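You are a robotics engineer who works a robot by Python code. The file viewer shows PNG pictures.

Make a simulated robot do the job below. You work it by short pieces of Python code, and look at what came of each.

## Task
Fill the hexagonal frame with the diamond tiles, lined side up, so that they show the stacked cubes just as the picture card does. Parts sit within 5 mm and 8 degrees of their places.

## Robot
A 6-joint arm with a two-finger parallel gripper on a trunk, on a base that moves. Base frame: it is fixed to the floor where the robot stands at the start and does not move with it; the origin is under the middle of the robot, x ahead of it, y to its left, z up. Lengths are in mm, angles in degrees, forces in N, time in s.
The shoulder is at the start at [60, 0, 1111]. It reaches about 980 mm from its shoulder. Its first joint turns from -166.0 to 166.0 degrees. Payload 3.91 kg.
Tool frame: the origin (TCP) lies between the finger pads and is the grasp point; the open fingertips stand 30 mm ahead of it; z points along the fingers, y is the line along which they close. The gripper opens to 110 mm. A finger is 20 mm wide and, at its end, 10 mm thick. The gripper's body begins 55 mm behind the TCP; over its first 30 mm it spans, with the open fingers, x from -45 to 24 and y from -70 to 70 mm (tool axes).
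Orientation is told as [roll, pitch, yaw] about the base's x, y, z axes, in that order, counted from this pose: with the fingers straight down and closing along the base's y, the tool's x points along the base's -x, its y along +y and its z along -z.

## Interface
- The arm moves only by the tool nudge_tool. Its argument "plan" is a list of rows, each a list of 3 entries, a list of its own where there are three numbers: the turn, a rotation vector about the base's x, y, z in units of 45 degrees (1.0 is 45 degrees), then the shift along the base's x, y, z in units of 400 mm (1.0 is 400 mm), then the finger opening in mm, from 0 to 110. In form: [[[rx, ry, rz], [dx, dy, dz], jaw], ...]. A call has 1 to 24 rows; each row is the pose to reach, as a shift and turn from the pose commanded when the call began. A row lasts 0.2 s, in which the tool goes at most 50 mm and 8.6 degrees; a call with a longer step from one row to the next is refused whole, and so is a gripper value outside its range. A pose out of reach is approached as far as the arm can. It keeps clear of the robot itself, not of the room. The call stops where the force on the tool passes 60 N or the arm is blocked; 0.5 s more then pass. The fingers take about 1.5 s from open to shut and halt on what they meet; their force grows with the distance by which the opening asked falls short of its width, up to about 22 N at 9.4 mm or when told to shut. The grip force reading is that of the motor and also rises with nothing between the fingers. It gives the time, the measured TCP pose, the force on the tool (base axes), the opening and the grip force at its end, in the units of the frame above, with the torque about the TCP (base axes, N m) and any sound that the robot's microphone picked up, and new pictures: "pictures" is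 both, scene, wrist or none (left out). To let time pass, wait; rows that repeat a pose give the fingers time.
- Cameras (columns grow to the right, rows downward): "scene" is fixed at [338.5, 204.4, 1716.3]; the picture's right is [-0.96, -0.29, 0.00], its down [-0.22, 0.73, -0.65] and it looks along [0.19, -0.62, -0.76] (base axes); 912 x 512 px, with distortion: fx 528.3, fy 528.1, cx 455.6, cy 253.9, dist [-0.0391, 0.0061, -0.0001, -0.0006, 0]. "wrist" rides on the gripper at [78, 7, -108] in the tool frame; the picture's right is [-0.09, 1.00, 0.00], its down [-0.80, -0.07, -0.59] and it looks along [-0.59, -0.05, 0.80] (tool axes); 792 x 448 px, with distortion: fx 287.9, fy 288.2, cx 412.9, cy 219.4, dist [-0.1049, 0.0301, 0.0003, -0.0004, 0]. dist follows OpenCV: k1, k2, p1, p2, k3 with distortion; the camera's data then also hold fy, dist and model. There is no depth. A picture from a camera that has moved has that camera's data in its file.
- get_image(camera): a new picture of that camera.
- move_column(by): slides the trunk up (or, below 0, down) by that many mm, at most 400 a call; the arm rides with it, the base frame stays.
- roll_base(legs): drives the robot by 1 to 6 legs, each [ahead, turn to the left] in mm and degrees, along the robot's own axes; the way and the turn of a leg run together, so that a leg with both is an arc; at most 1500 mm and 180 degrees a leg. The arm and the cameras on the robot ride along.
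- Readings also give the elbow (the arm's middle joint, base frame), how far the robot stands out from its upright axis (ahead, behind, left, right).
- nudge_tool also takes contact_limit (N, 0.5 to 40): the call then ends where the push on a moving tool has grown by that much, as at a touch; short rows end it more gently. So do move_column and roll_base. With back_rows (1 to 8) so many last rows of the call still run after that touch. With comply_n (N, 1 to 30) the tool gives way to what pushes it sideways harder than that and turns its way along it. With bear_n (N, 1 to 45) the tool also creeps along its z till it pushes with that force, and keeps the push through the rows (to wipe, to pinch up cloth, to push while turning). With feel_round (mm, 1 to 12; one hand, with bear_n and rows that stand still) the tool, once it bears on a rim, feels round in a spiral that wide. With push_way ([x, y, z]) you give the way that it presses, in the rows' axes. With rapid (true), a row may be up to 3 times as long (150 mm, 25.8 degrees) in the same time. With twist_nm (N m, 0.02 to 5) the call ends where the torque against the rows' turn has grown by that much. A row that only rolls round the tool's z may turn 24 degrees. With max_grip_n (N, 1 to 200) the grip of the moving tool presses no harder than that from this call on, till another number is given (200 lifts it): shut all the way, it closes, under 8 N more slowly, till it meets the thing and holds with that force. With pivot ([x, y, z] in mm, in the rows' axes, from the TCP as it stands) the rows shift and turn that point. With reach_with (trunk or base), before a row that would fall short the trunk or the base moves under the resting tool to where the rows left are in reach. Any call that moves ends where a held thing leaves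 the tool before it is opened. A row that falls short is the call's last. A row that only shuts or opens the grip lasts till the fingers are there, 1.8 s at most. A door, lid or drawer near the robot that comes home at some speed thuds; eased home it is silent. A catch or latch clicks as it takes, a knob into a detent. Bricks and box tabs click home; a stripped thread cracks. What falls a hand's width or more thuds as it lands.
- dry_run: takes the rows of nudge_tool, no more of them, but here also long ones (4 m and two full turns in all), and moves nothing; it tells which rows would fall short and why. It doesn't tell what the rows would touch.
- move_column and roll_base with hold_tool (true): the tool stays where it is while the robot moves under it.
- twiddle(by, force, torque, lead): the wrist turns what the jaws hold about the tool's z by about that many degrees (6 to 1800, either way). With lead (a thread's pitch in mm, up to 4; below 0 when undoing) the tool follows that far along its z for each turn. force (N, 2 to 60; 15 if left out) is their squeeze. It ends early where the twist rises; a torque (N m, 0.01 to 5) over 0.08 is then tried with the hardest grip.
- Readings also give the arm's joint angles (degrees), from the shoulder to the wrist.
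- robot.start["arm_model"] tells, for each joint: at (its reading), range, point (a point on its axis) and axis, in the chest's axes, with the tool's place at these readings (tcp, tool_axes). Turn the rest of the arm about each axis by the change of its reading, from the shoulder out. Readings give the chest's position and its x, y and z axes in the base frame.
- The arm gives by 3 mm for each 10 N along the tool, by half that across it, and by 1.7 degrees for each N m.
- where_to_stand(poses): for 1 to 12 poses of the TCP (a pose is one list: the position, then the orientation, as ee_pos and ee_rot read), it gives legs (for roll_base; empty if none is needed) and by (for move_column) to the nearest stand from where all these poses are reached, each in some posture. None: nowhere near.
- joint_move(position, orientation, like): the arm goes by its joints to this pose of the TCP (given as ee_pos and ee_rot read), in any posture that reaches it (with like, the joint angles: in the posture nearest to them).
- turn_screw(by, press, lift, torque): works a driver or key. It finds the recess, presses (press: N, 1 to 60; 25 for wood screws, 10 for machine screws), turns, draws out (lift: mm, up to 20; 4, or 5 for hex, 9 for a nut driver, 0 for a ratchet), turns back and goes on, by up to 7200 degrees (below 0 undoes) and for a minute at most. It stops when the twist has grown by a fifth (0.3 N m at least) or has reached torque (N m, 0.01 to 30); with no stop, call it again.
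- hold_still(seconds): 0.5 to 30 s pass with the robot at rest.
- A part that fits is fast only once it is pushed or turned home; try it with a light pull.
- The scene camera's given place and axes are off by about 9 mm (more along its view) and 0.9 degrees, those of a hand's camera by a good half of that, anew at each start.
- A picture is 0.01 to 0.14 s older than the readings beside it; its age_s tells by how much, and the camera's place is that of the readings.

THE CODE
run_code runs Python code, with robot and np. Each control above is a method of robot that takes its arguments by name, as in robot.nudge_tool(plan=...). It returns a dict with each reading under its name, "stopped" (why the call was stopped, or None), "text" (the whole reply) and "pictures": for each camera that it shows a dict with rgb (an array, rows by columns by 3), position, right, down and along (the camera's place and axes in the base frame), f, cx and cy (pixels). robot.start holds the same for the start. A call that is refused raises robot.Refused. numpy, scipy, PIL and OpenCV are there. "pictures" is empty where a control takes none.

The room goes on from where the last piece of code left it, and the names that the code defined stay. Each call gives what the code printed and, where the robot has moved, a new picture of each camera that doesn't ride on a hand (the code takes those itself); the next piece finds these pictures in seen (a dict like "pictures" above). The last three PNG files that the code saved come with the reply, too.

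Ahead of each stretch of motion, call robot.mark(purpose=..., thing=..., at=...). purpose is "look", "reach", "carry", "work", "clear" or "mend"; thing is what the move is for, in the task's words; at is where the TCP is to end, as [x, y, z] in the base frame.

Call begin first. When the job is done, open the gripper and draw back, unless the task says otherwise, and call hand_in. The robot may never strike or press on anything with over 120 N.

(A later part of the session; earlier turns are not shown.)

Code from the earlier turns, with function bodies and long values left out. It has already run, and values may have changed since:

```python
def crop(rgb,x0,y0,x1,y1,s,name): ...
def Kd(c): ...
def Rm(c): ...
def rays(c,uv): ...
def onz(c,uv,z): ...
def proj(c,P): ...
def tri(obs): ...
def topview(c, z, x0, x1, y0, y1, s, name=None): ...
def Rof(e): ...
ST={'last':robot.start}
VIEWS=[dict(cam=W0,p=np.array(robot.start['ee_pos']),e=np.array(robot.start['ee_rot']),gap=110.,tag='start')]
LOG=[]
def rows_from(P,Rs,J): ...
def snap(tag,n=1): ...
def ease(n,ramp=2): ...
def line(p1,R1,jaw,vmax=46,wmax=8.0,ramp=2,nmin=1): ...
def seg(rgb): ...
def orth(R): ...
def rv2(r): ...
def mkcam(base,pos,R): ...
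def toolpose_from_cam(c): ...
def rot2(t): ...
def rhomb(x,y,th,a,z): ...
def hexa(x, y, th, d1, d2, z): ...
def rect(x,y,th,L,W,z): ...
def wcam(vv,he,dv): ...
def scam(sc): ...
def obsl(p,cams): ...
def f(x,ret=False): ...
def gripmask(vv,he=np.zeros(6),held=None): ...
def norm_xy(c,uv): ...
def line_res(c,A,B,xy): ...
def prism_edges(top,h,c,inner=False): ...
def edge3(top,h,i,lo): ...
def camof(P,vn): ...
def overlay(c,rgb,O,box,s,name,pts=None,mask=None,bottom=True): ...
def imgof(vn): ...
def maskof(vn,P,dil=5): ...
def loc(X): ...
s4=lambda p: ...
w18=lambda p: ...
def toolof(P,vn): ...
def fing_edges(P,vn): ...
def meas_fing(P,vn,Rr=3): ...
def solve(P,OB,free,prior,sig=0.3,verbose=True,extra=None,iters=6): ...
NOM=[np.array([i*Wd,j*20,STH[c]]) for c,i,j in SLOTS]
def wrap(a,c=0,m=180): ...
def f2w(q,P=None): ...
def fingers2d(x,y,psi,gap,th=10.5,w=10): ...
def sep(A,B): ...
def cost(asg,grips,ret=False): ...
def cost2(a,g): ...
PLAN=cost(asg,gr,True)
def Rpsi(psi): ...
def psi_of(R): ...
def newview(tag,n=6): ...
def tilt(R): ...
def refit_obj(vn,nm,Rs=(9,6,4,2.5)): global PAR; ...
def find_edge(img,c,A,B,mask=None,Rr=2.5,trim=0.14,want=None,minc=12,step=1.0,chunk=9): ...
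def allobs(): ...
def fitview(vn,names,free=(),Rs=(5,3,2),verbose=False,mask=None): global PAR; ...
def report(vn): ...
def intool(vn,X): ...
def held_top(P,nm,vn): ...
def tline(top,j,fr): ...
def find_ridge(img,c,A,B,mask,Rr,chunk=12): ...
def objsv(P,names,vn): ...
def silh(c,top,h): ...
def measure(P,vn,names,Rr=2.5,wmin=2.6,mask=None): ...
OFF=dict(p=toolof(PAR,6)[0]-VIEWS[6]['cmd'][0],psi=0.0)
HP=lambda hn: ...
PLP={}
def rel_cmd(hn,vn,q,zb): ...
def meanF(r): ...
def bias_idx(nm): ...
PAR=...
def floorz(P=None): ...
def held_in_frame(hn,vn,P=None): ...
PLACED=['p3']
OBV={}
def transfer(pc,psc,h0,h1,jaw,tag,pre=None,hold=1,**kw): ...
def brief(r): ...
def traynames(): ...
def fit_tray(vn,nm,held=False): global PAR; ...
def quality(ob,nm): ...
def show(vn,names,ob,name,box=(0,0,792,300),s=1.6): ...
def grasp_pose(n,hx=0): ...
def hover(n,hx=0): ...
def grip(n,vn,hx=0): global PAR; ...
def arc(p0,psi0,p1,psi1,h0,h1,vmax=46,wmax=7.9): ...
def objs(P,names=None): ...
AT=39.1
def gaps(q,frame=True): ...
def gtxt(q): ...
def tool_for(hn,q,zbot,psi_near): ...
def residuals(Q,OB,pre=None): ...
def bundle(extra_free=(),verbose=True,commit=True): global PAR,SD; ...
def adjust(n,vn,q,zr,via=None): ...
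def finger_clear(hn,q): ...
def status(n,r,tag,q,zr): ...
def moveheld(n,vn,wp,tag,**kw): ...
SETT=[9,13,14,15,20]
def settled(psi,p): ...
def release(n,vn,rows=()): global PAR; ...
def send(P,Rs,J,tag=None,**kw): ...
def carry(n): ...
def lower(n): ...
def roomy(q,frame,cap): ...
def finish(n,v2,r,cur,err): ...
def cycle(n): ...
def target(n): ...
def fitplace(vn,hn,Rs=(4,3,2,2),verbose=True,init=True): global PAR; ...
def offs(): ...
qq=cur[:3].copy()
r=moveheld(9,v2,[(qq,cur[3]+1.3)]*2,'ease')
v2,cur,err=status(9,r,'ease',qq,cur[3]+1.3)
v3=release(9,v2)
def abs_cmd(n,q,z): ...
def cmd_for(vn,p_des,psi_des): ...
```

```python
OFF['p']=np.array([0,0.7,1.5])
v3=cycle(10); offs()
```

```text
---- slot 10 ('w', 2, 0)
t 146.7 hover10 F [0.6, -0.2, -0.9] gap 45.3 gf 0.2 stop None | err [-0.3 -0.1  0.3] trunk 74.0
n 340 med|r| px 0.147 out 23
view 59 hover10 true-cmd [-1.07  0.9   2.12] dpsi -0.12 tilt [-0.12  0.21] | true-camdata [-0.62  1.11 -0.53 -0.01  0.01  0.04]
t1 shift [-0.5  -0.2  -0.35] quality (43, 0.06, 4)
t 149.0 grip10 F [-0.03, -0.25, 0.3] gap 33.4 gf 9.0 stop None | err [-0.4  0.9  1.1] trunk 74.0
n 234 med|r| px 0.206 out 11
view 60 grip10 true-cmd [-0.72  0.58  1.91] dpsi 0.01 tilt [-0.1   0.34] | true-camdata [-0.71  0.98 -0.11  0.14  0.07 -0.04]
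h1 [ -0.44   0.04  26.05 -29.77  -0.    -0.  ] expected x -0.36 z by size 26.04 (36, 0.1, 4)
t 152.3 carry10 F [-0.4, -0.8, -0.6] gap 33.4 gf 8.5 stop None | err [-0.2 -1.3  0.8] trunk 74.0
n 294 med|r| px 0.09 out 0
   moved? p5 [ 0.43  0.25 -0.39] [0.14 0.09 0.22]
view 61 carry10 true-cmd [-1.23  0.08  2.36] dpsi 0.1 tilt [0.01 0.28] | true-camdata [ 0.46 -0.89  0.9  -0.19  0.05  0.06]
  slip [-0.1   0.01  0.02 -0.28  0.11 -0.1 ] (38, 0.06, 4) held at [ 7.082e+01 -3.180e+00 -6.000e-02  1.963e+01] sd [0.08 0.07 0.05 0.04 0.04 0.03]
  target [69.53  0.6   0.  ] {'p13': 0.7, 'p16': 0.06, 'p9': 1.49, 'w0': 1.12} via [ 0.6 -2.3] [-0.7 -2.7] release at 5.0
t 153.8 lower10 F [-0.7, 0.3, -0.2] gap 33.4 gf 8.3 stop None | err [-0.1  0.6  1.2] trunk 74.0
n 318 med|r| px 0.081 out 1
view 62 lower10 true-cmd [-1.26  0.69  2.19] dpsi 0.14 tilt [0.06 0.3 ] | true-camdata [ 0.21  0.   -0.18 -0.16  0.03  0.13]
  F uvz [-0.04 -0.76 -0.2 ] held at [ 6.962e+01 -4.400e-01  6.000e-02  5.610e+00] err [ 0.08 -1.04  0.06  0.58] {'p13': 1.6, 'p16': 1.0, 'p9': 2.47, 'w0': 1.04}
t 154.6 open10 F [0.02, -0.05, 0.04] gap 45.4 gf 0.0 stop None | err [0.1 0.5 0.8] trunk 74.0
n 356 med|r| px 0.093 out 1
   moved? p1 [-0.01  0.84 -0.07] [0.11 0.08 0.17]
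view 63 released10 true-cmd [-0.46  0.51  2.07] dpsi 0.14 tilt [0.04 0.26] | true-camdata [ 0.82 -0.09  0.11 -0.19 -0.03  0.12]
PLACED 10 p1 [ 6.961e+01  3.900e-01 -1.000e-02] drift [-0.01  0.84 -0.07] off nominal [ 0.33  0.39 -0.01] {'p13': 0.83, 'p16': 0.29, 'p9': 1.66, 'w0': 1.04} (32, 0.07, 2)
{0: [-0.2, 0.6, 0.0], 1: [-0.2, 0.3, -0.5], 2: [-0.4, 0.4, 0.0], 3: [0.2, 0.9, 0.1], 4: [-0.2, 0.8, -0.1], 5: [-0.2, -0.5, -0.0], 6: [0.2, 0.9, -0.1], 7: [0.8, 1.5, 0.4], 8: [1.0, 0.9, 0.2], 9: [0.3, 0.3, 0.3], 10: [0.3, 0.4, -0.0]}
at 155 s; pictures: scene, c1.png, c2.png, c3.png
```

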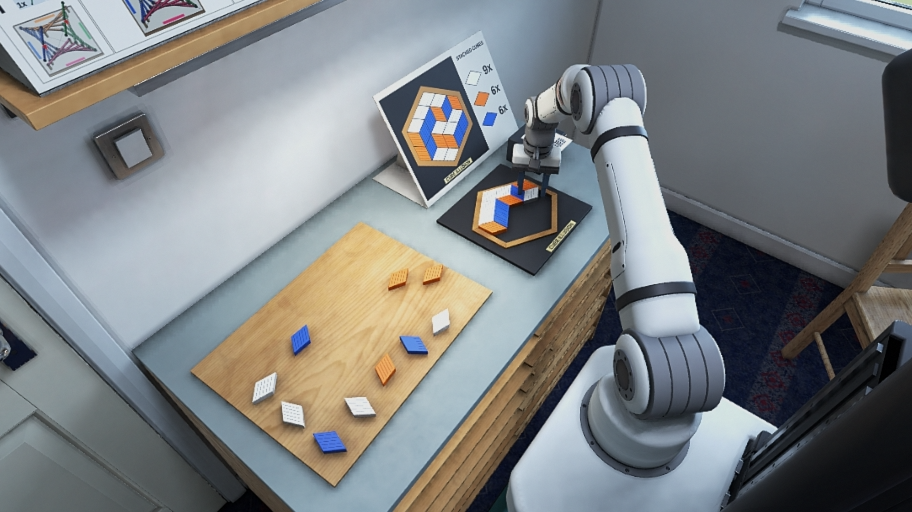

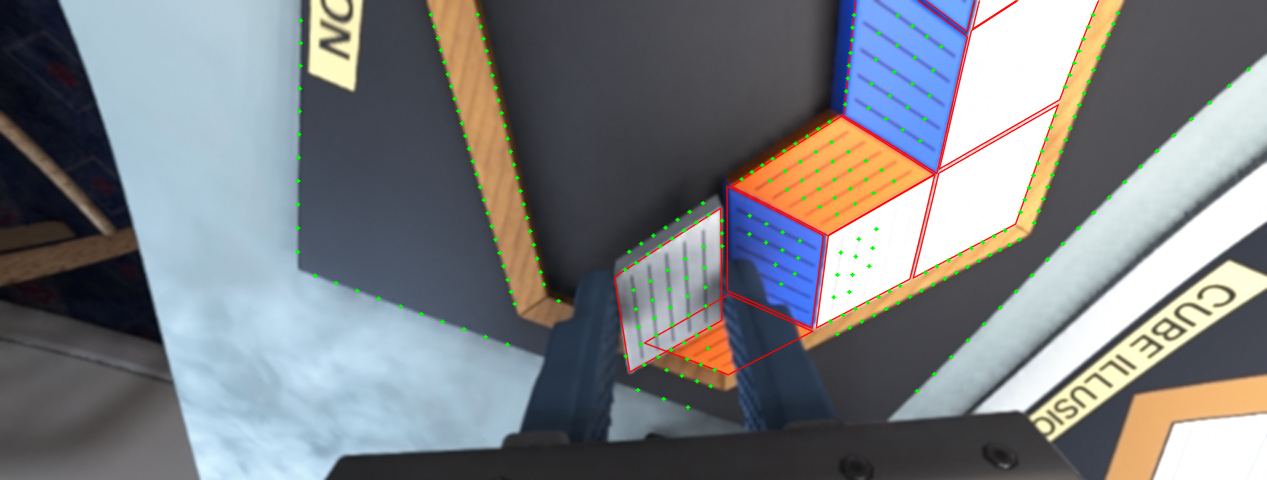

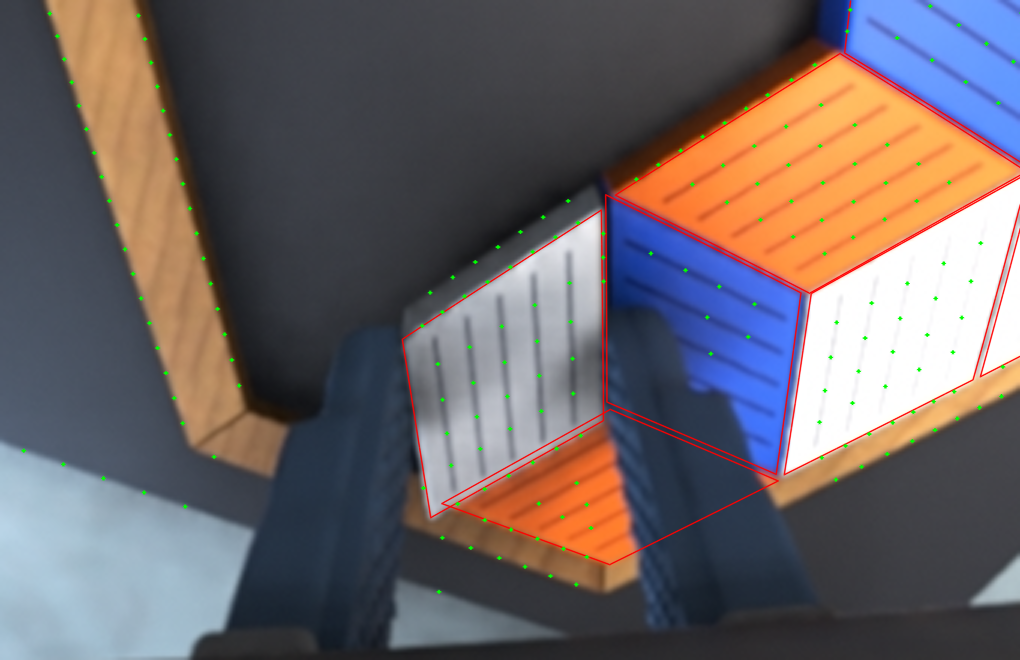

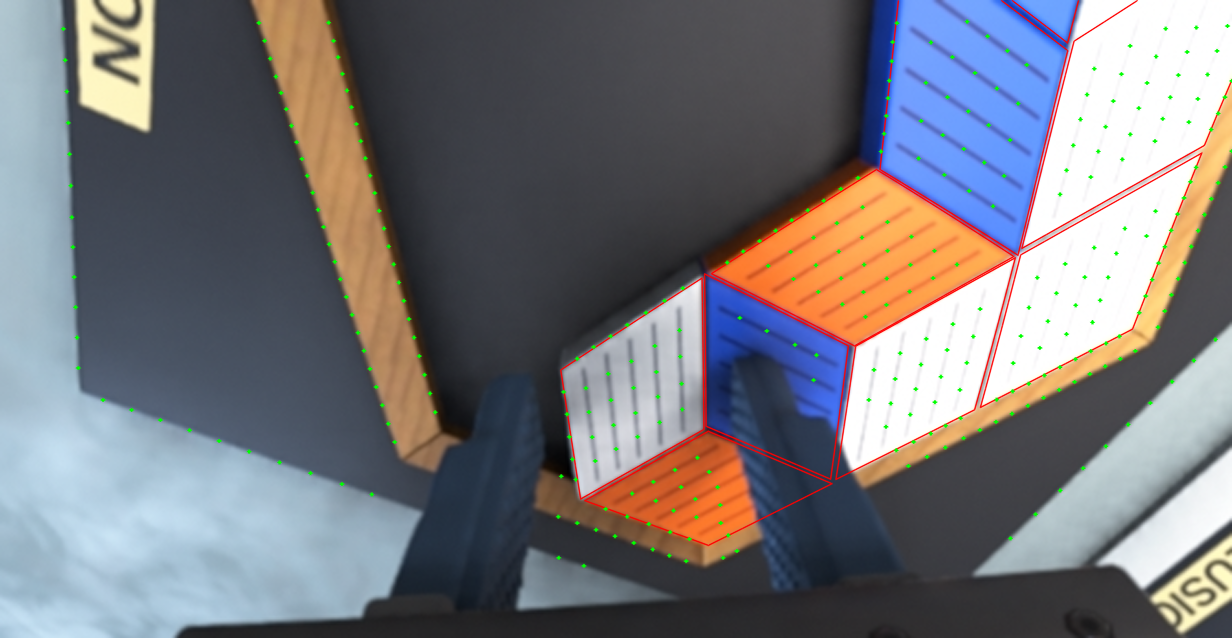

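```python
np.set_printoptions(suppress=True)
OFF['p']=np.array([-0.3,0.7,1.9])
v3=cycle(11); v3=cycle(12); offs()
```

```text
---- slot 11 ('w', 0, 0)
t 159.3 hover11 F [-0.5, -1.0, 0.9] gap 45.4 gf 0.0 stop None | err [0.3 3.4 0.6] trunk 74.0
n 332 med|r| px 0.128 out 29
view 64 hover11 true-cmd [-0.37  2.42  1.8 ] dpsi -0.36 tilt [-0.04  0.3 ] | true-camdata [-0.44 -0.74  1.43 -0.02  0.09  0.05]
t7 shift [-0.24 -0.04 -0.4 ] quality (43, 0.07, 4)
t 161.6 grip11 F [0.03, -0.23, 0.15] gap 33.4 gf 10.4 stop None | err [0.4 1.7 0.3] trunk 74.0
n 290 med|r| px 0.129 out 27
view 65 grip11 true-cmd [-1.62  0.92  1.91] dpsi -0.28 tilt [0.04 0.38] | true-camdata [-1.45 -0.58 -0.1  -0.    0.    0.03]
h7 [ -0.04   0.01  25.82 -30.07   0.    -0.  ] expected x 0.05 z by size 26.11 (38, 0.06, 4)
t 166.3 carry11 F [-0.8, 0.6, 0.2] gap 33.4 gf 10.4 stop None | err [-1.1  1.  -0.2] trunk 74.0
n 301 med|r| px 0.057 out 4
view 66 carry11 true-cmd [-1.74  1.33  1.19] dpsi -0.13 tilt [0.16 0.19] | true-camdata [ 0.42  0.53  0.69 -0.05 -0.01  0.06]
  slip [-0.03  0.02  0.01 -0.05  0.12 -0.21] (38, 0.07, 4) held at [-2.02 -4.61 -0.09 18.55] sd [0.07 0.06 0.04 0.04 0.03 0.02]
  target [0.3  0.85 0.  ] {'p16': 0.68, 'p9': 0.71, 'p15': 0.81, 'p17': 0.7, 'p1': 1.25} via [-1.7 -3.3] [-1.4 -3. ] release at 5.3
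t 168.0 lower11 F [0.1, 0.2, -0.1] gap 33.4 gf 10.7 stop None | err [ 1.2 -0.4 -0.6] trunk 74.0
n 329 med|r| px 0.072 out 1
view 67 lower11 true-cmd [-0.66  0.18  1.07] dpsi -0.2 tilt [0.16 0.21] | true-camdata [ 0.52  0.73  0.13 -0.02  0.    0.08]
  F uvz [-0.22  0.02 -0.1 ] held at [ 0.72  0.96 -0.02  5.31] err [ 0.42  0.11 -0.02  0.04] {'p16': 0.3, 'p9': 0.4, 'p15': 0.95, 'p17': 0.69, 'p1': 1.12}
t 168.8 open11 F [-0.36, 0.16, 0.19] gap 46.4 gf 0.1 stop None | err [ 1.4 -0.5 -0.9] trunk 74.0
n 337 med|r| px 0.06 out 1
view 68 released11 true-cmd [-0.2  -0.18  0.81] dpsi -0.22 tilt [0.19 0.24] | true-camdata [ 0.82  0.46  0.28 -0.    0.01  0.06]
PLACED 11 p7 [ 0.66  1.3  -0.03] drift [-0.06  0.34 -0.01] off nominal [ 0.66  1.3  -0.03] {'p16': 0.51, 'p9': 0.39, 'p15': 0.62, 'p17': 0.63, 'p1': 1.44} (34, 0.07, 2)
---- slot 12 ('w', 1, -1)
t 172.0 hover12 F [-0.4, -0.1, 0.5] gap 46.4 gf 0.0 stop None | err [-0.   0.8  0.1] trunk 74.0
n 151 med|r| px 0.128 out 5
view 69 hover12 true-cmd [-1.45 -0.31  1.55] dpsi 0.07 tilt [0.08 0.19] | true-camdata [-0.15 -0.22 -0.01  0.01  0.02  0.08]
t2 shift [-0.7  -0.86  0.14] quality (43, 0.06, 4)
t 174.5 grip12 F [0.14, 0.06, 0.39] gap 33.7 gf 8.3 stop None | err [-0.   0.1  1.8] trunk 74.0
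n 94 med|r| px 0.162 out 5
view 70 grip12 true-cmd [-0.84  0.47  1.72] dpsi -0.24 tilt [0.09 0.22] | true-camdata [-0.81  0.16  0.93  0.04  0.02 -0.15]
h2 [  0.67   0.03  25.71 -29.87   0.    -0.  ] expected x -0.31 z by size 25.99 (38, 0.12, 4)
t 177.8 carry12 F [-0.3, -0.3, 0.0] gap 33.7 gf 8.1 stop None | err [ 0.3 -0.9  0.5] trunk 74.0
n 369 med|r| px 0.059 out 1
view 71 carry12 true-cmd [ 0.14 -0.58  1.69] dpsi -0.15 tilt [-0.08 -0.  ] | true-camdata [ 0.38  1.46  1.18 -0.06  0.06 -0.06]
  slip [ 0.07 -0.    0.   -0.04 -0.01 -0.17] (37, 0.08, 4) held at [ 34.98 -21.08  -0.11  19.09] sd [0.06 0.05 0.05 0.04 0.03 0.03]
  target [ 34.94 -19.15   0.  ] {'p16': -0.12, 'p9': 1.38, 'p1': 0.38, 'p7': 1.01} via [-1.  -2.4] [-1.  -1.7] release at 5.4
t 179.3 lower12 F [-0.1, 0.4, 0.1] gap 33.7 gf 8.2 stop None | err [-0.1  0.7  1. ] trunk 74.0
n 374 med|r| px 0.065 out 3
view 72 lower12 true-cmd [-0.65  1.61  1.9 ] dpsi -0.23 tilt [-0.06  0.01] | true-camdata [ 1.17 -0.08  0.29 -0.1  -0.02 -0.06]
  F uvz [-0.34 -0.23  0.1 ] held at [ 33.69 -20.01  -0.16   6.09] err [-1.25 -0.86 -0.16  0.71] {'p16': 1.23, 'p9': 2.32, 'p1': 1.75, 'p7': 1.05}
t 180.1 adjust12 F [-0.27, -0.03, 0.17] gap 33.7 gf 7.7 stop None | err [0.3 0.9 0.2] trunk 74.0
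n 343 med|r| px 0.069 out 3
view 73 adjust12 true-cmd [-0.58  1.04  2.23] dpsi -0.39 tilt [-0.07  0.  ] | true-camdata [ 1.47  0.83  0.66 -0.09  0.05  0.01]
  F uvz [ 0.12 -0.24  0.17] held at [ 35.42 -18.9   -0.23   5.67] err [ 0.47  0.25 -0.23  0.29] {'p16': -0.14, 'p9': 1.43, 'p1': -0.01, 'p7': 0.91}
t 180.9 open12 F [0.28, -0.01, 0.25] gap 45.5 gf 0.0 stop None | err [ 0.4  0.8 -0.2] trunk 74.0
n 353 med|r| px 0.065 out 0
   moved? p2 [ 0.55 -0.63 -0.45] [0.1  0.07 0.17]
view 74 released12 true-cmd [-1.13  0.66  1.5 ] dpsi 0.09 tilt [-0.06  0.02] | true-camdata [ 0.56 -0.03 -0.08  0.01  0.03  0.04]
PLACED 12 p2 [ 35.96 -19.54  -0.68] drift [ 0.55 -0.63 -0.45] off nominal [ 1.32  0.46 -0.68] {'p16': 0.62, 'p9': 2.33, 'p1': 0.23, 'p7': 1.52} (34, 0.06, 2)
{0: [-0.2, 0.6, 0.0], 1: [-0.0, 0.3, -0.2], 2: [-0.4, 0.5, 0.1], 3: [0.2, 0.9, 0.1], 4: [-0.2, 0.7, -0.1], 5: [0.3, -0.4, -0.0], 6: [0.3, 1.1, -0.0], 7: [0.9, 1.5, 0.2], 8: [1.2, 1.0, -0.1], 9: [0.3, 0.3, 0.3], 10: [0.3, 0.5, -0.1], 11: [0.7, 1.4, 0.1], 12: [1.3, 0.5, -0.7]}
at 181 s; pictures: scene, c1.png, c2.png, c3.png
```

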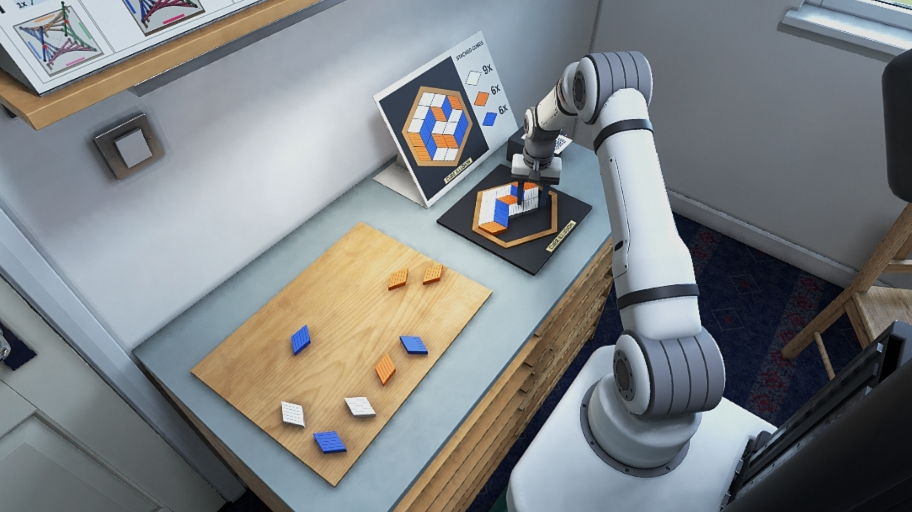

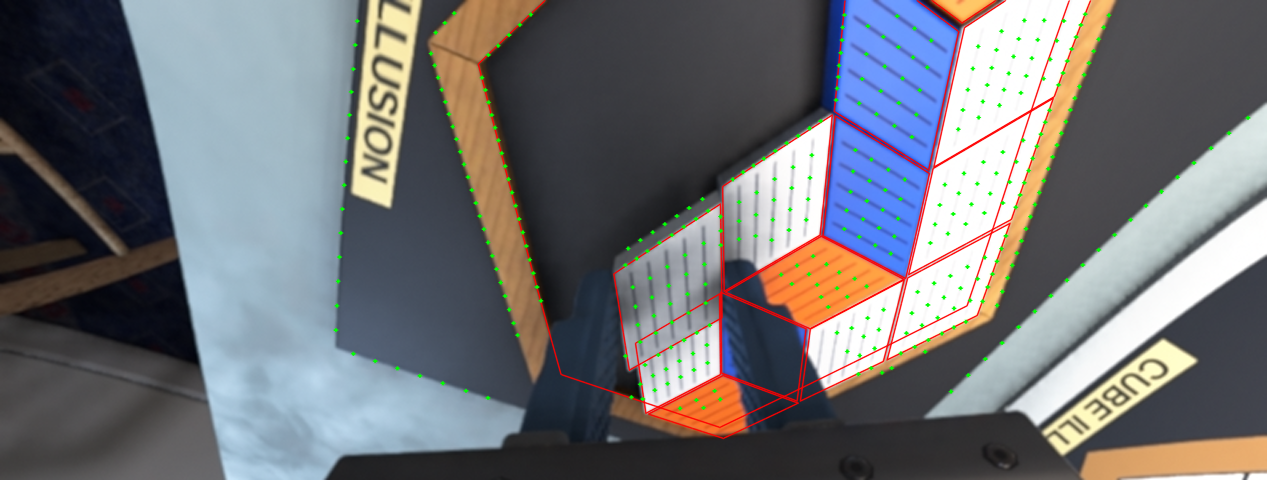

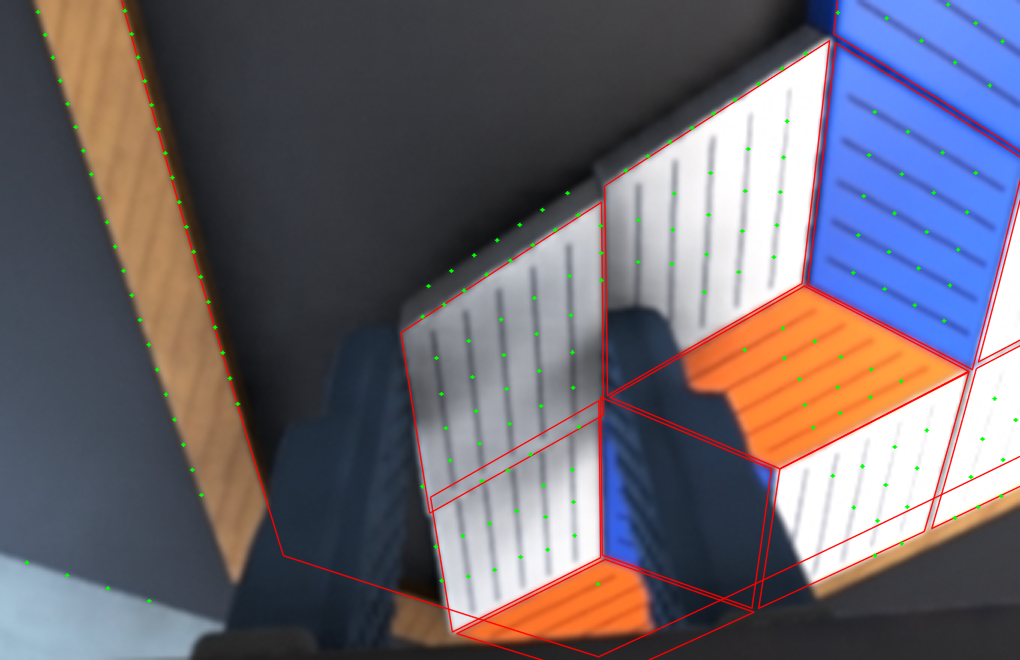

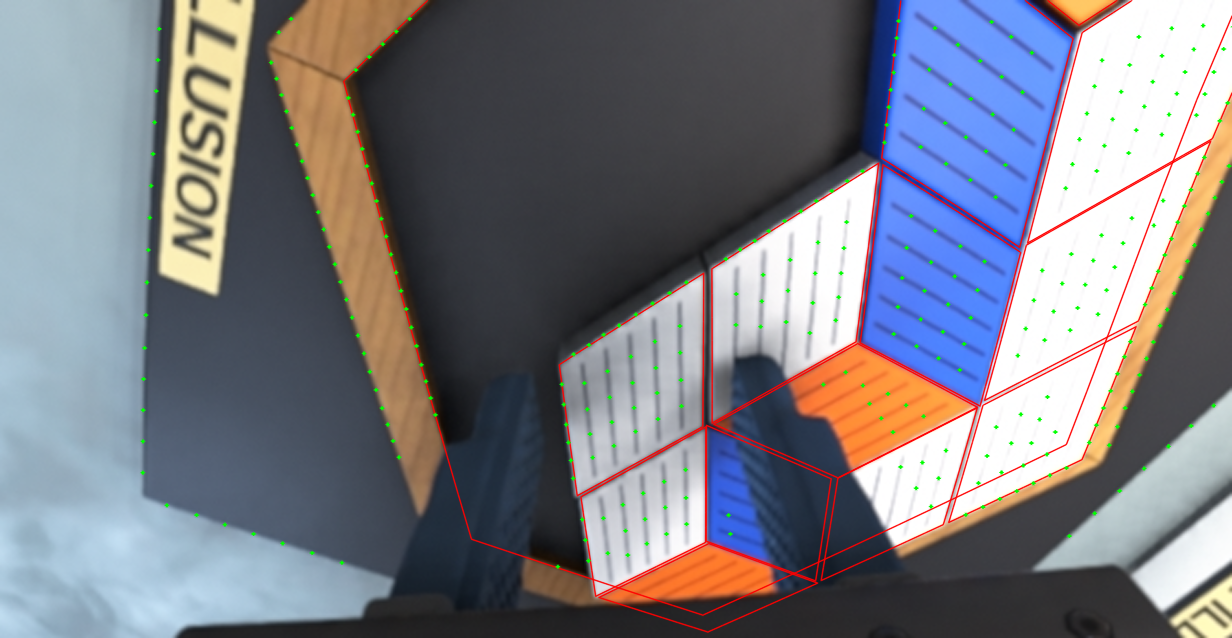

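```python
v3=cycle(13); offs()
```

```text
---- slot 13 ('b', 2.5, -1.5)
t 185.0 hover13 F [-0.4, 0.0, -0.4] gap 45.5 gf 0.1 stop None | err [-0.  -0.5 -0.3] trunk 74.0
n 182 med|r| px 0.182 out 7
view 75 hover13 true-cmd [-1.62  0.49  1.25] dpsi -0.31 tilt [-0.02  0.39] | true-camdata [0.34 0.19 0.69 0.02 0.08 0.09]
t18 shift [ 0.08 -0.7   0.21] quality (43, 0.14, 4)
t 187.5 grip13 F [-0.23, -0.05, 0.05] gap 33.4 gf 8.6 stop None | err [2.1 0.9 1. ] trunk 74.0
n 107 med|r| px 0.106 out 6
view 76 grip13 true-cmd [-0.21 -0.26  2.21] dpsi -0.06 tilt [ 0.16 -0.02] | true-camdata [-0.51 -0.93  0.84  0.12 -0.23 -0.03]
h18 [  0.71   0.02  26.27 -29.85  -0.    -0.  ] expected x 1.09 z by size 25.43 (38, 0.13, 4)
t 192.0 carry13 F [0.5, 0.1, -0.3] gap 33.4 gf 8.2 stop None | err [1.3 1.2 0.1] trunk 74.0
n 289 med|r| px 0.065 out 8
view 77 carry13 true-cmd [0.32 1.3  1.93] dpsi -0.16 tilt [-0.35  0.12] | true-camdata [ 0.39  0.78  1.15 -0.08 -0.06 -0.1 ]
  slip [-0.68  0.    0.08 -0.24  0.44 -0.13] (36, 0.11, 4) held at [ 88.7  -29.6   59.7   19.04] sd [0.06 0.06 0.1  0.04 0.04 0.02]
  target [ 87.   -29.05  60.  ] {'p13': 1.24, 'p1': 0.44, 'p2': 0.31, 'w0': 0.58, 'w300': 1.54} via [ 2.3 -1. ] [-0.4 -1.4] release at 4.7
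t 193.7 lower13 F [-0.3, 0.0, 1.3] gap 33.4 gf 8.0 stop stopped in row 6: the force on the tool changed by as much as was asked; the commanded pose now lies on the row's line, as far along as the tool got | err [-1.6  1.2  1.6] trunk 74.0
   > stopped in row 6: the force on the tool changed by as much as was asked; the commanded pose now lies on the row's line, as far along as the tool got
n 261 med|r| px 0.178 out 22
   moved? p16 [-0.29  0.5  -0.22] [0.32 0.26 0.28]
   moved? p1 [-0.53  0.92  0.34] [0.31 0.19 0.25]
   moved? p2 [-0.73  0.77  0.08] [0.12 0.09 0.25]
view 78 lower13 true-cmd [-0.5   2.27  2.6 ] dpsi 0.18 tilt [-0.29  0.8 ] | true-camdata [ 1.54  1.03  0.12 -0.04  0.57  0.12]
  F uvz [ 0.1  -0.28  1.3 ] held at [ 85.6  -30.8   60.36   5.87] err [-1.4  -1.75  0.36  1.12] {'p1': 2.3, 'p2': 1.58, 'w0': 1.92, 'w300': 0.54}
Traceback (most recent call last):
  File "code58", line 2, in <module>
    v3=cycle(13); offs()
  File "code51", line 15, in cycle
    vn=hover(n); grip(n,vn); carry(n); v3=finish(n,*lower(n))
                                          ~~~~~~^^^^^^^^^^^^^
  File "code51", line 4, in finish
    assert r['stopped'] is None,'touch on the way down'
           ^^^^^^^^^^^^^^^^^^^^
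AssertionError: touch on the way down
at 194 s; pictures: scene, c1.png, c2.png
```

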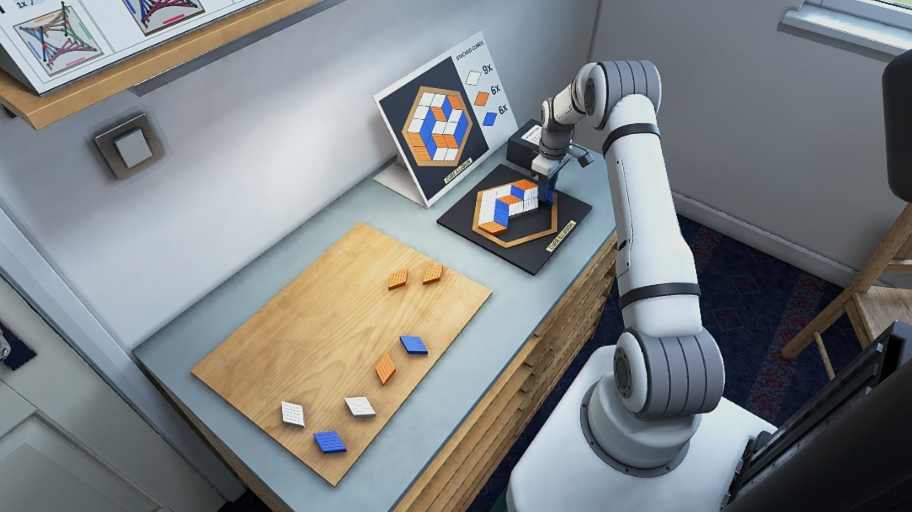

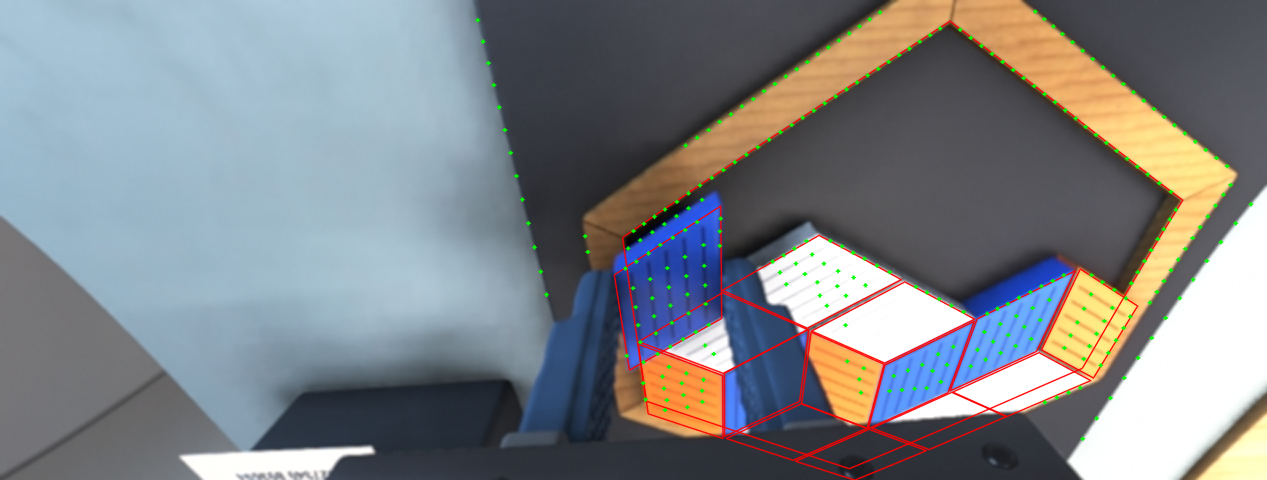

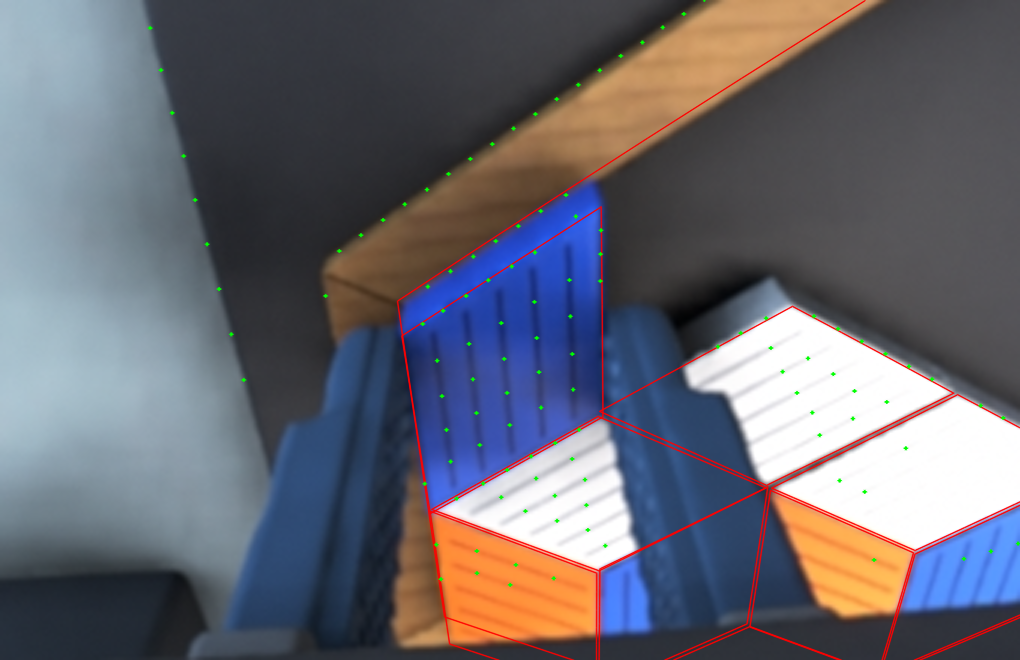

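```python
for p,d in dict(p16=[-0.29,0.5,-0.22],p1=[-0.53,0.92,0.34],p2=[-0.73,0.77,0.08]).items():
    PAR[p]=PAR[p]-d; PLP[p]=(PAR[p].copy(),np.array([.35,.35,.3]))
def coarse(vn,hn,starts):
    """try several first guesses for the view; keep the one with most edges in agreement"""
    global PAR
    key='v%d'%vn; names=['fi','fo','board']+list(PLACED)+([hn] if hn else []); best=None
    for s in starts:
        Q=dict(PAR); Q[key]=np.array(s,float)
        for Rr in (6,4,2.5):
            ob=[o for o in measure(Q,vn,names,Rr) if o['o']!=hn and (o['lo']==0 or Rr<3)]
            Q,_=solve(Q,ob,[key],{key:(np.zeros(6),np.array([1.5,1.5,1.5,.15,.15,.2]))},verbose=False,iters=3)
        r,_=residuals(Q,ob); sc=(np.abs(r)<.4).sum()
        if best is None or sc>best[0]: best=(sc,Q[key].copy())
        print('   start',np.round(s,1),'->',Q[key].round(2),sc,len(r))
    PAR[key]=best[1]
vn=78; dv=VIEWS[vn]['p']-VIEWS[vn]['tp'][0]
coarse(vn,'h18',[np.zeros(6),np.r_[dv,0,0,0],np.r_[dv/2+[0,.5,0],0,0,0]])
ob,sd=fitplace(vn,'h18',Rs=(2.5,2.5,2,2),init=False); report(vn); cur=held_in_frame('h18',vn); print(cur.round(2),gtxt(cur),PAR['h18'].round(2))
show(vn,PLACED+['h18','fi'],ob,'c1.png',(150,0,792,290),2.4)
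print(LOG[-1]['ft_force'],LOG[-1]['ft_torque'])
```

```text
start [0. 0. 0. 0. 0. 0.] -> [-0.    0.63 -0.09 -0.09 -0.1  -0.01] 208 229
   start [ 0.4 -0.  -0.9  0.   0.   0. ] -> [-0.    0.63 -0.09 -0.09 -0.1  -0.01] 208 229
   start [ 0.2  0.5 -0.4  0.   0.   0. ] -> [-0.    0.63 -0.09 -0.09 -0.1  -0.01] 209 230
n 275 med|r| px 0.064 out 9
view 78 lower13 true-cmd [-2.05  1.9   2.42] dpsi 0.05 tilt [-0.37  0.11] | true-camdata [-0.01  0.66 -0.05 -0.12 -0.11 -0.01]
[ 86.42 -31.74  60.24   5.64] {'p1': 2.44, 'p2': 1.73, 'w0': 1.13, 'w300': -0.62} [ -0.1    0.01  26.48 -30.05   1.05  -0.41]
[-0.3, 0.0, 1.3] [0.03, -0.02, -0.01]
at 194 s; pictures: c1.png
```

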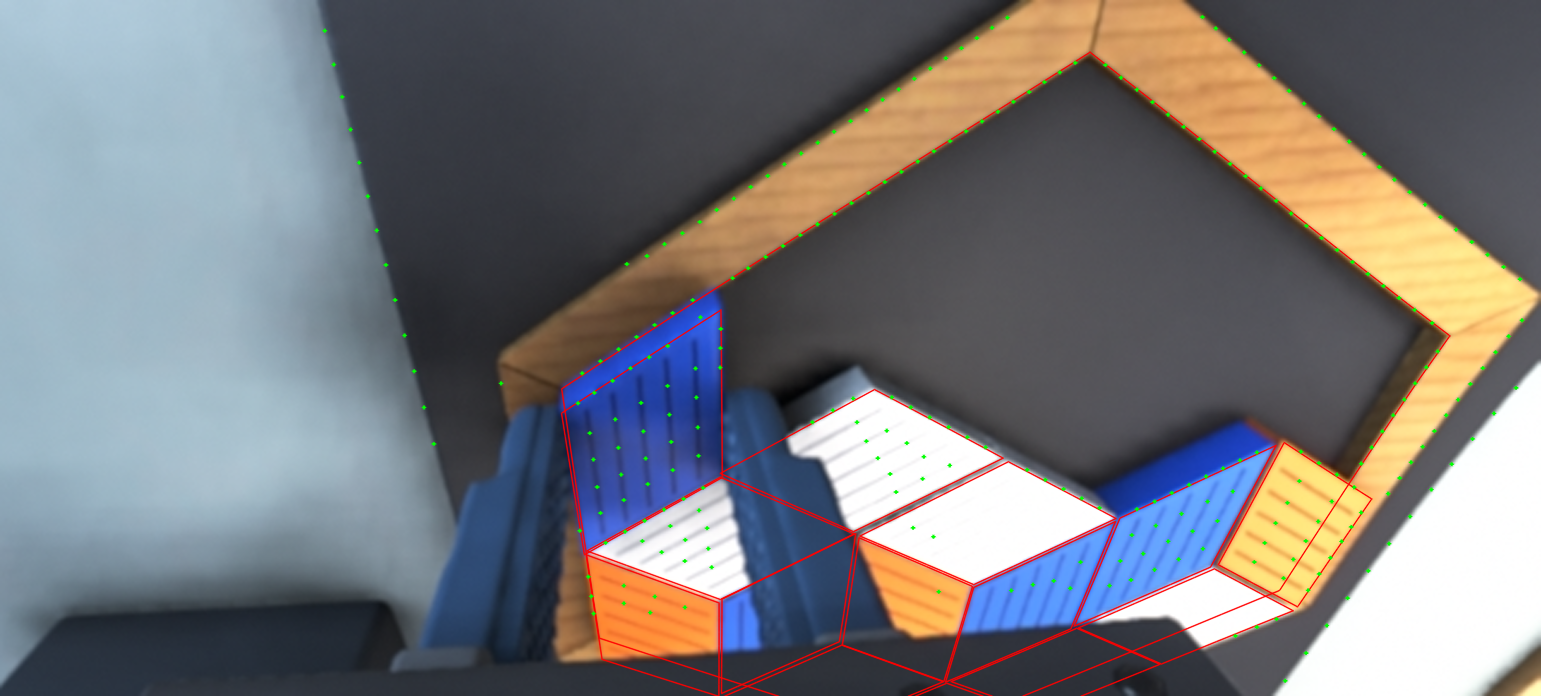

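```python
_fp=fitplace
def fitplace(vn,hn,Rs=(3,2.5,2,2),verbose=True,init=True):
    global PAR
    if init:
        key='v%d'%vn; pc,Rc=VIEWS[vn]['cmd']; o,d=settled(psi_of(Rc),pc); names=['fi','fo','board']+list(PLACED)+([hn] if hn else []); best=None
        for s in (np.r_[(VIEWS[vn]['p']-VIEWS[vn]['tp'][0])/2+[0,.3,.2],0,0,0],np.r_[pc+o-VIEWS[vn]['tp'][0],0,0,0]):
            Q=dict(PAR); Q[key]=s
            for Rr in (6,4,2.5):
                ob=[o_ for o_ in measure(Q,vn,names,Rr) if o_['o']!=hn and (o_['lo']==0 or Rr<3)]
                Q,_=solve(Q,ob,[key],{key:(np.zeros(6),np.array([1.5,1.5,1.5,.15,.15,.2]))},verbose=False,iters=3)
            sc=(np.abs(residuals(Q,ob)[0])<.4).sum()
            if best is None or sc>best[0]: best=(sc,Q[key].copy())
        PAR[key]=best[1]
    return _fp(vn,hn,Rs,verbose,False)
n=13; q=np.array([86.9,-29.4,60.]); zr=30-PAR['h18'][2]+1.5; ST.update(q=q,zr=zr); print(gtxt(q))
robot.mark(purpose='carry',thing='blue diamond tile',at=tool_for('h18',q,zr,PLAN[n][3])[0].round(1).tolist())
r=moveheld(n,78,[((q+cur[:3])/2,5.9),(q,zr),(q,zr)],'adjust',contact_limit=5); v2,cur,err=status(n,r,'adjust',q,zr)
v3=finish(n,v2,r,cur,err); offs()
```

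```text
{'p13': 1.56, 'p1': 0.78, 'p2': 0.23, 'w0': 0.69, 'w300': 1.29}
t 194.4 adjust13 F [-0.2, 0.1, -0.2] gap 33.4 gf 8.5 stop None | err [-1.8  2.2 -0.1] trunk 74.0
n 282 med|r| px 0.065 out 9
view 79 adjust13 true-cmd [-2.28  1.5   1.6 ] dpsi -0.25 tilt [-0.23  0.21] | true-camdata [-0.96  0.34  0.93 -0.06 -0.08  0.03]
  F uvz [-0.02 -0.22 -0.2 ] held at [ 87.31 -29.48  59.7    4.18] err [ 0.41 -0.08 -0.3  -0.84] {'p13': 1.91, 'p1': 1.05, 'p2': 0.62, 'w0': 0.13, 'w300': 0.96}
t 195.2 open13 F [-0.04, 0.3, 0.67] gap 45.3 gf 0.1 stop None | err [-1.7  2.1 -0.1] trunk 74.0
n 245 med|r| px 0.06 out 2
   moved? p2 [-1.87  0.31  0.07] [0.13 0.09 0.26]
   moved? p18 [-0.8  -0.65 -0.08] [0.14 0.22 0.52]
view 80 released13 true-cmd [-1.97  1.29  1.45] dpsi -0.22 tilt [-0.27  0.16] | true-camdata [-0.81  0.29  0.86 -0.12 -0.09  0.04]
PLACED 13 p18 [ 86.51 -30.13  59.62] drift [-0.8  -0.65 -0.08] off nominal [-0.1  -0.13 -0.38] {'p13': 2.08, 'p1': 1.17, 'p2': 1.71, 'w0': 0.89, 'w300': 0.79} (11, 0.26, 3)
Traceback (most recent call last):
  File "code60", line 19, in <module>
    v3=finish(n,v2,r,cur,err); offs()
  File "code51", line 12, in finish
    return release(n,v2)
  File "code44", line 24, in release
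    assert quality(ob,pn)[0]>=15 and np.abs(PAR[pn]-c0).max()<1.5
           ^^^^^^^^^^^^^^^^^^^^^^^^^^^^^^^^^^^^^^^^^^^^^^^^^^^^^^
AssertionError
at 195 s; pictures: scene, c2.png, c3.png
```

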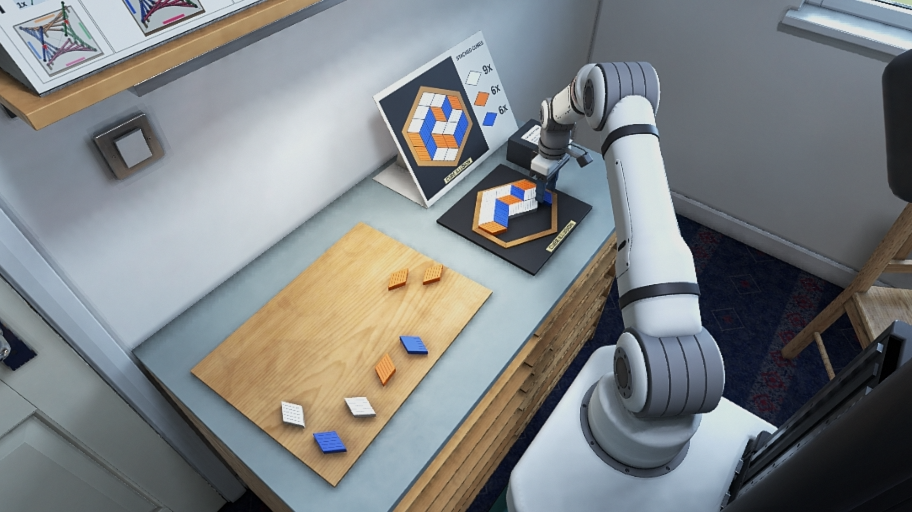

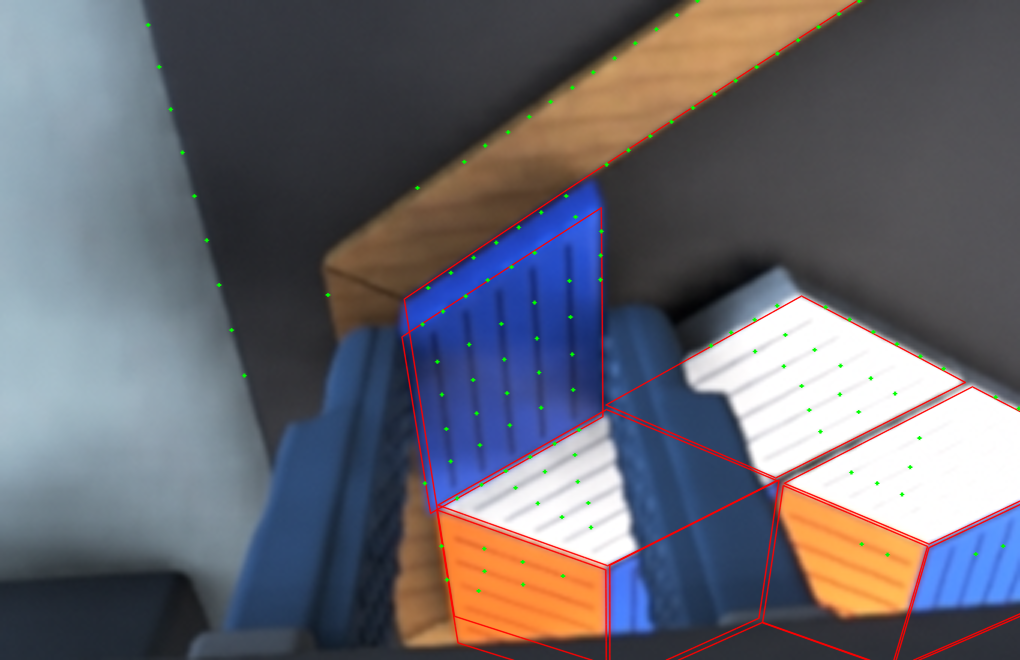

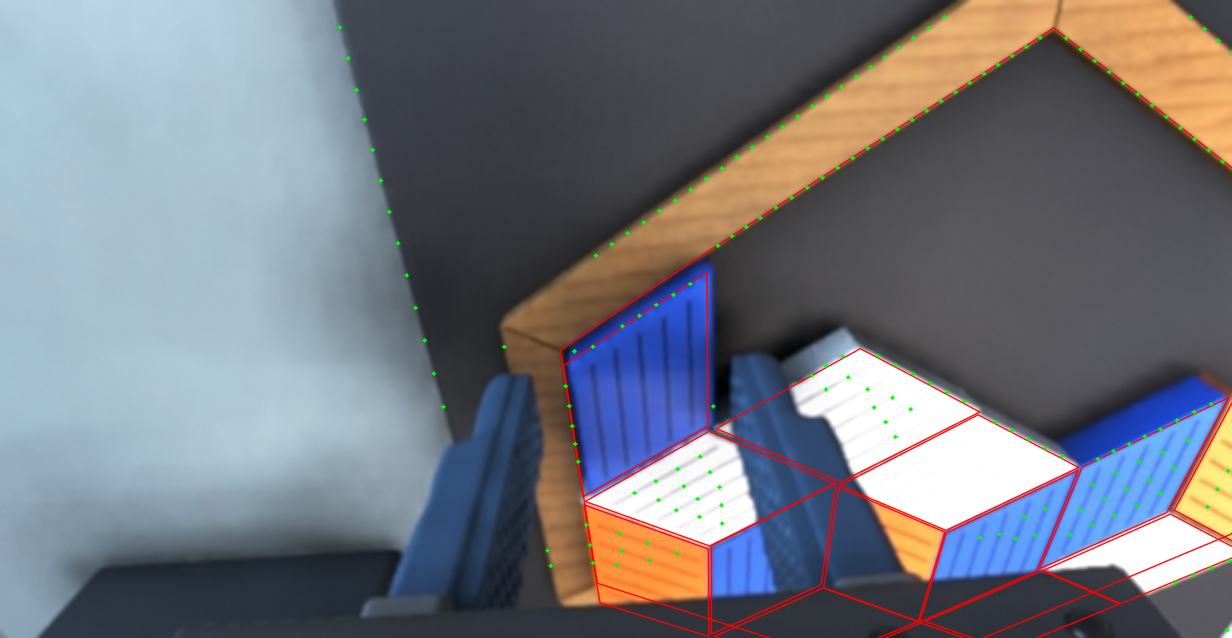

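```python
vn=80
best=None
for du in (-2.5,-1.5,-.5,.5):
    Q=dict(PAR); Q['p18']=np.array([86.5+du,-30.1,60.])
    for Rr in (3,2.5,2):
        ob=[o for o in measure(Q,vn,PLACED,Rr) if o['o']=='p18']; Q,_=solve(Q,ob,['p18'],{'p18':(Q['p18'].copy(),np.array([2,2,2.]))},verbose=False)
    sc=(np.abs(residuals(Q,ob)[0])<.5).sum(); print(du,Q['p18'].round(2),sc)
    if best is None or sc>best[0]: best=(sc,Q['p18'].copy())
PAR['p18']=best[1]; PLP['p18']=(best[1].copy(),np.array([.5,.5,.8]))
ob,sd=fitplace(vn,None,init=False); offs(); PLACED.remove('p18'); print(gtxt(PAR['p18'])); PLACED.append('p18'); print(quality(ob,'p18'))
show(vn,PLACED+['fi'],ob,'c1.png',(330,90,640,280),4.5)
crop((255*(VIEWS[vn]['cam']['rgb']/255.)**0.7).astype(np.uint8),330,90,640,280,4.5,'c2.png')
```

```text
-2.5 [ 85.1  -30.83  60.13] 40
-1.5 [ 85.1  -30.82  60.15] 40
-0.5 [ 85.1  -30.84  60.14] 38
0.5 [ 85.1  -30.82  60.13] 40
n 271 med|r| px 0.06 out 1
{0: [-0.2, 0.6, 0.0], 1: [-0.0, 0.3, -0.2], 2: [-0.4, 0.5, 0.1], 3: [0.2, 0.9, 0.1], 4: [0.1, 0.8, -0.0], 5: [0.3, -0.3, -0.0], 6: [0.3, 1.1, -0.0], 7: [0.9, 1.5, 0.2], 8: [1.2, 1.0, -0.1], 9: [0.3, 0.3, 0.3], 10: [0.2, 0.6, -0.0], 11: [0.7, 1.4, 0.1], 12: [-0.8, 0.8, -0.5], 13: [-1.5, -0.8, 0.1]}
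{'p1': 1.1, 'p2': 1.62, 'w0': 2.5, 'w300': 0.91}
(40, 0.11, 3)
at 195 s; pictures: c1.png, c2.png
```

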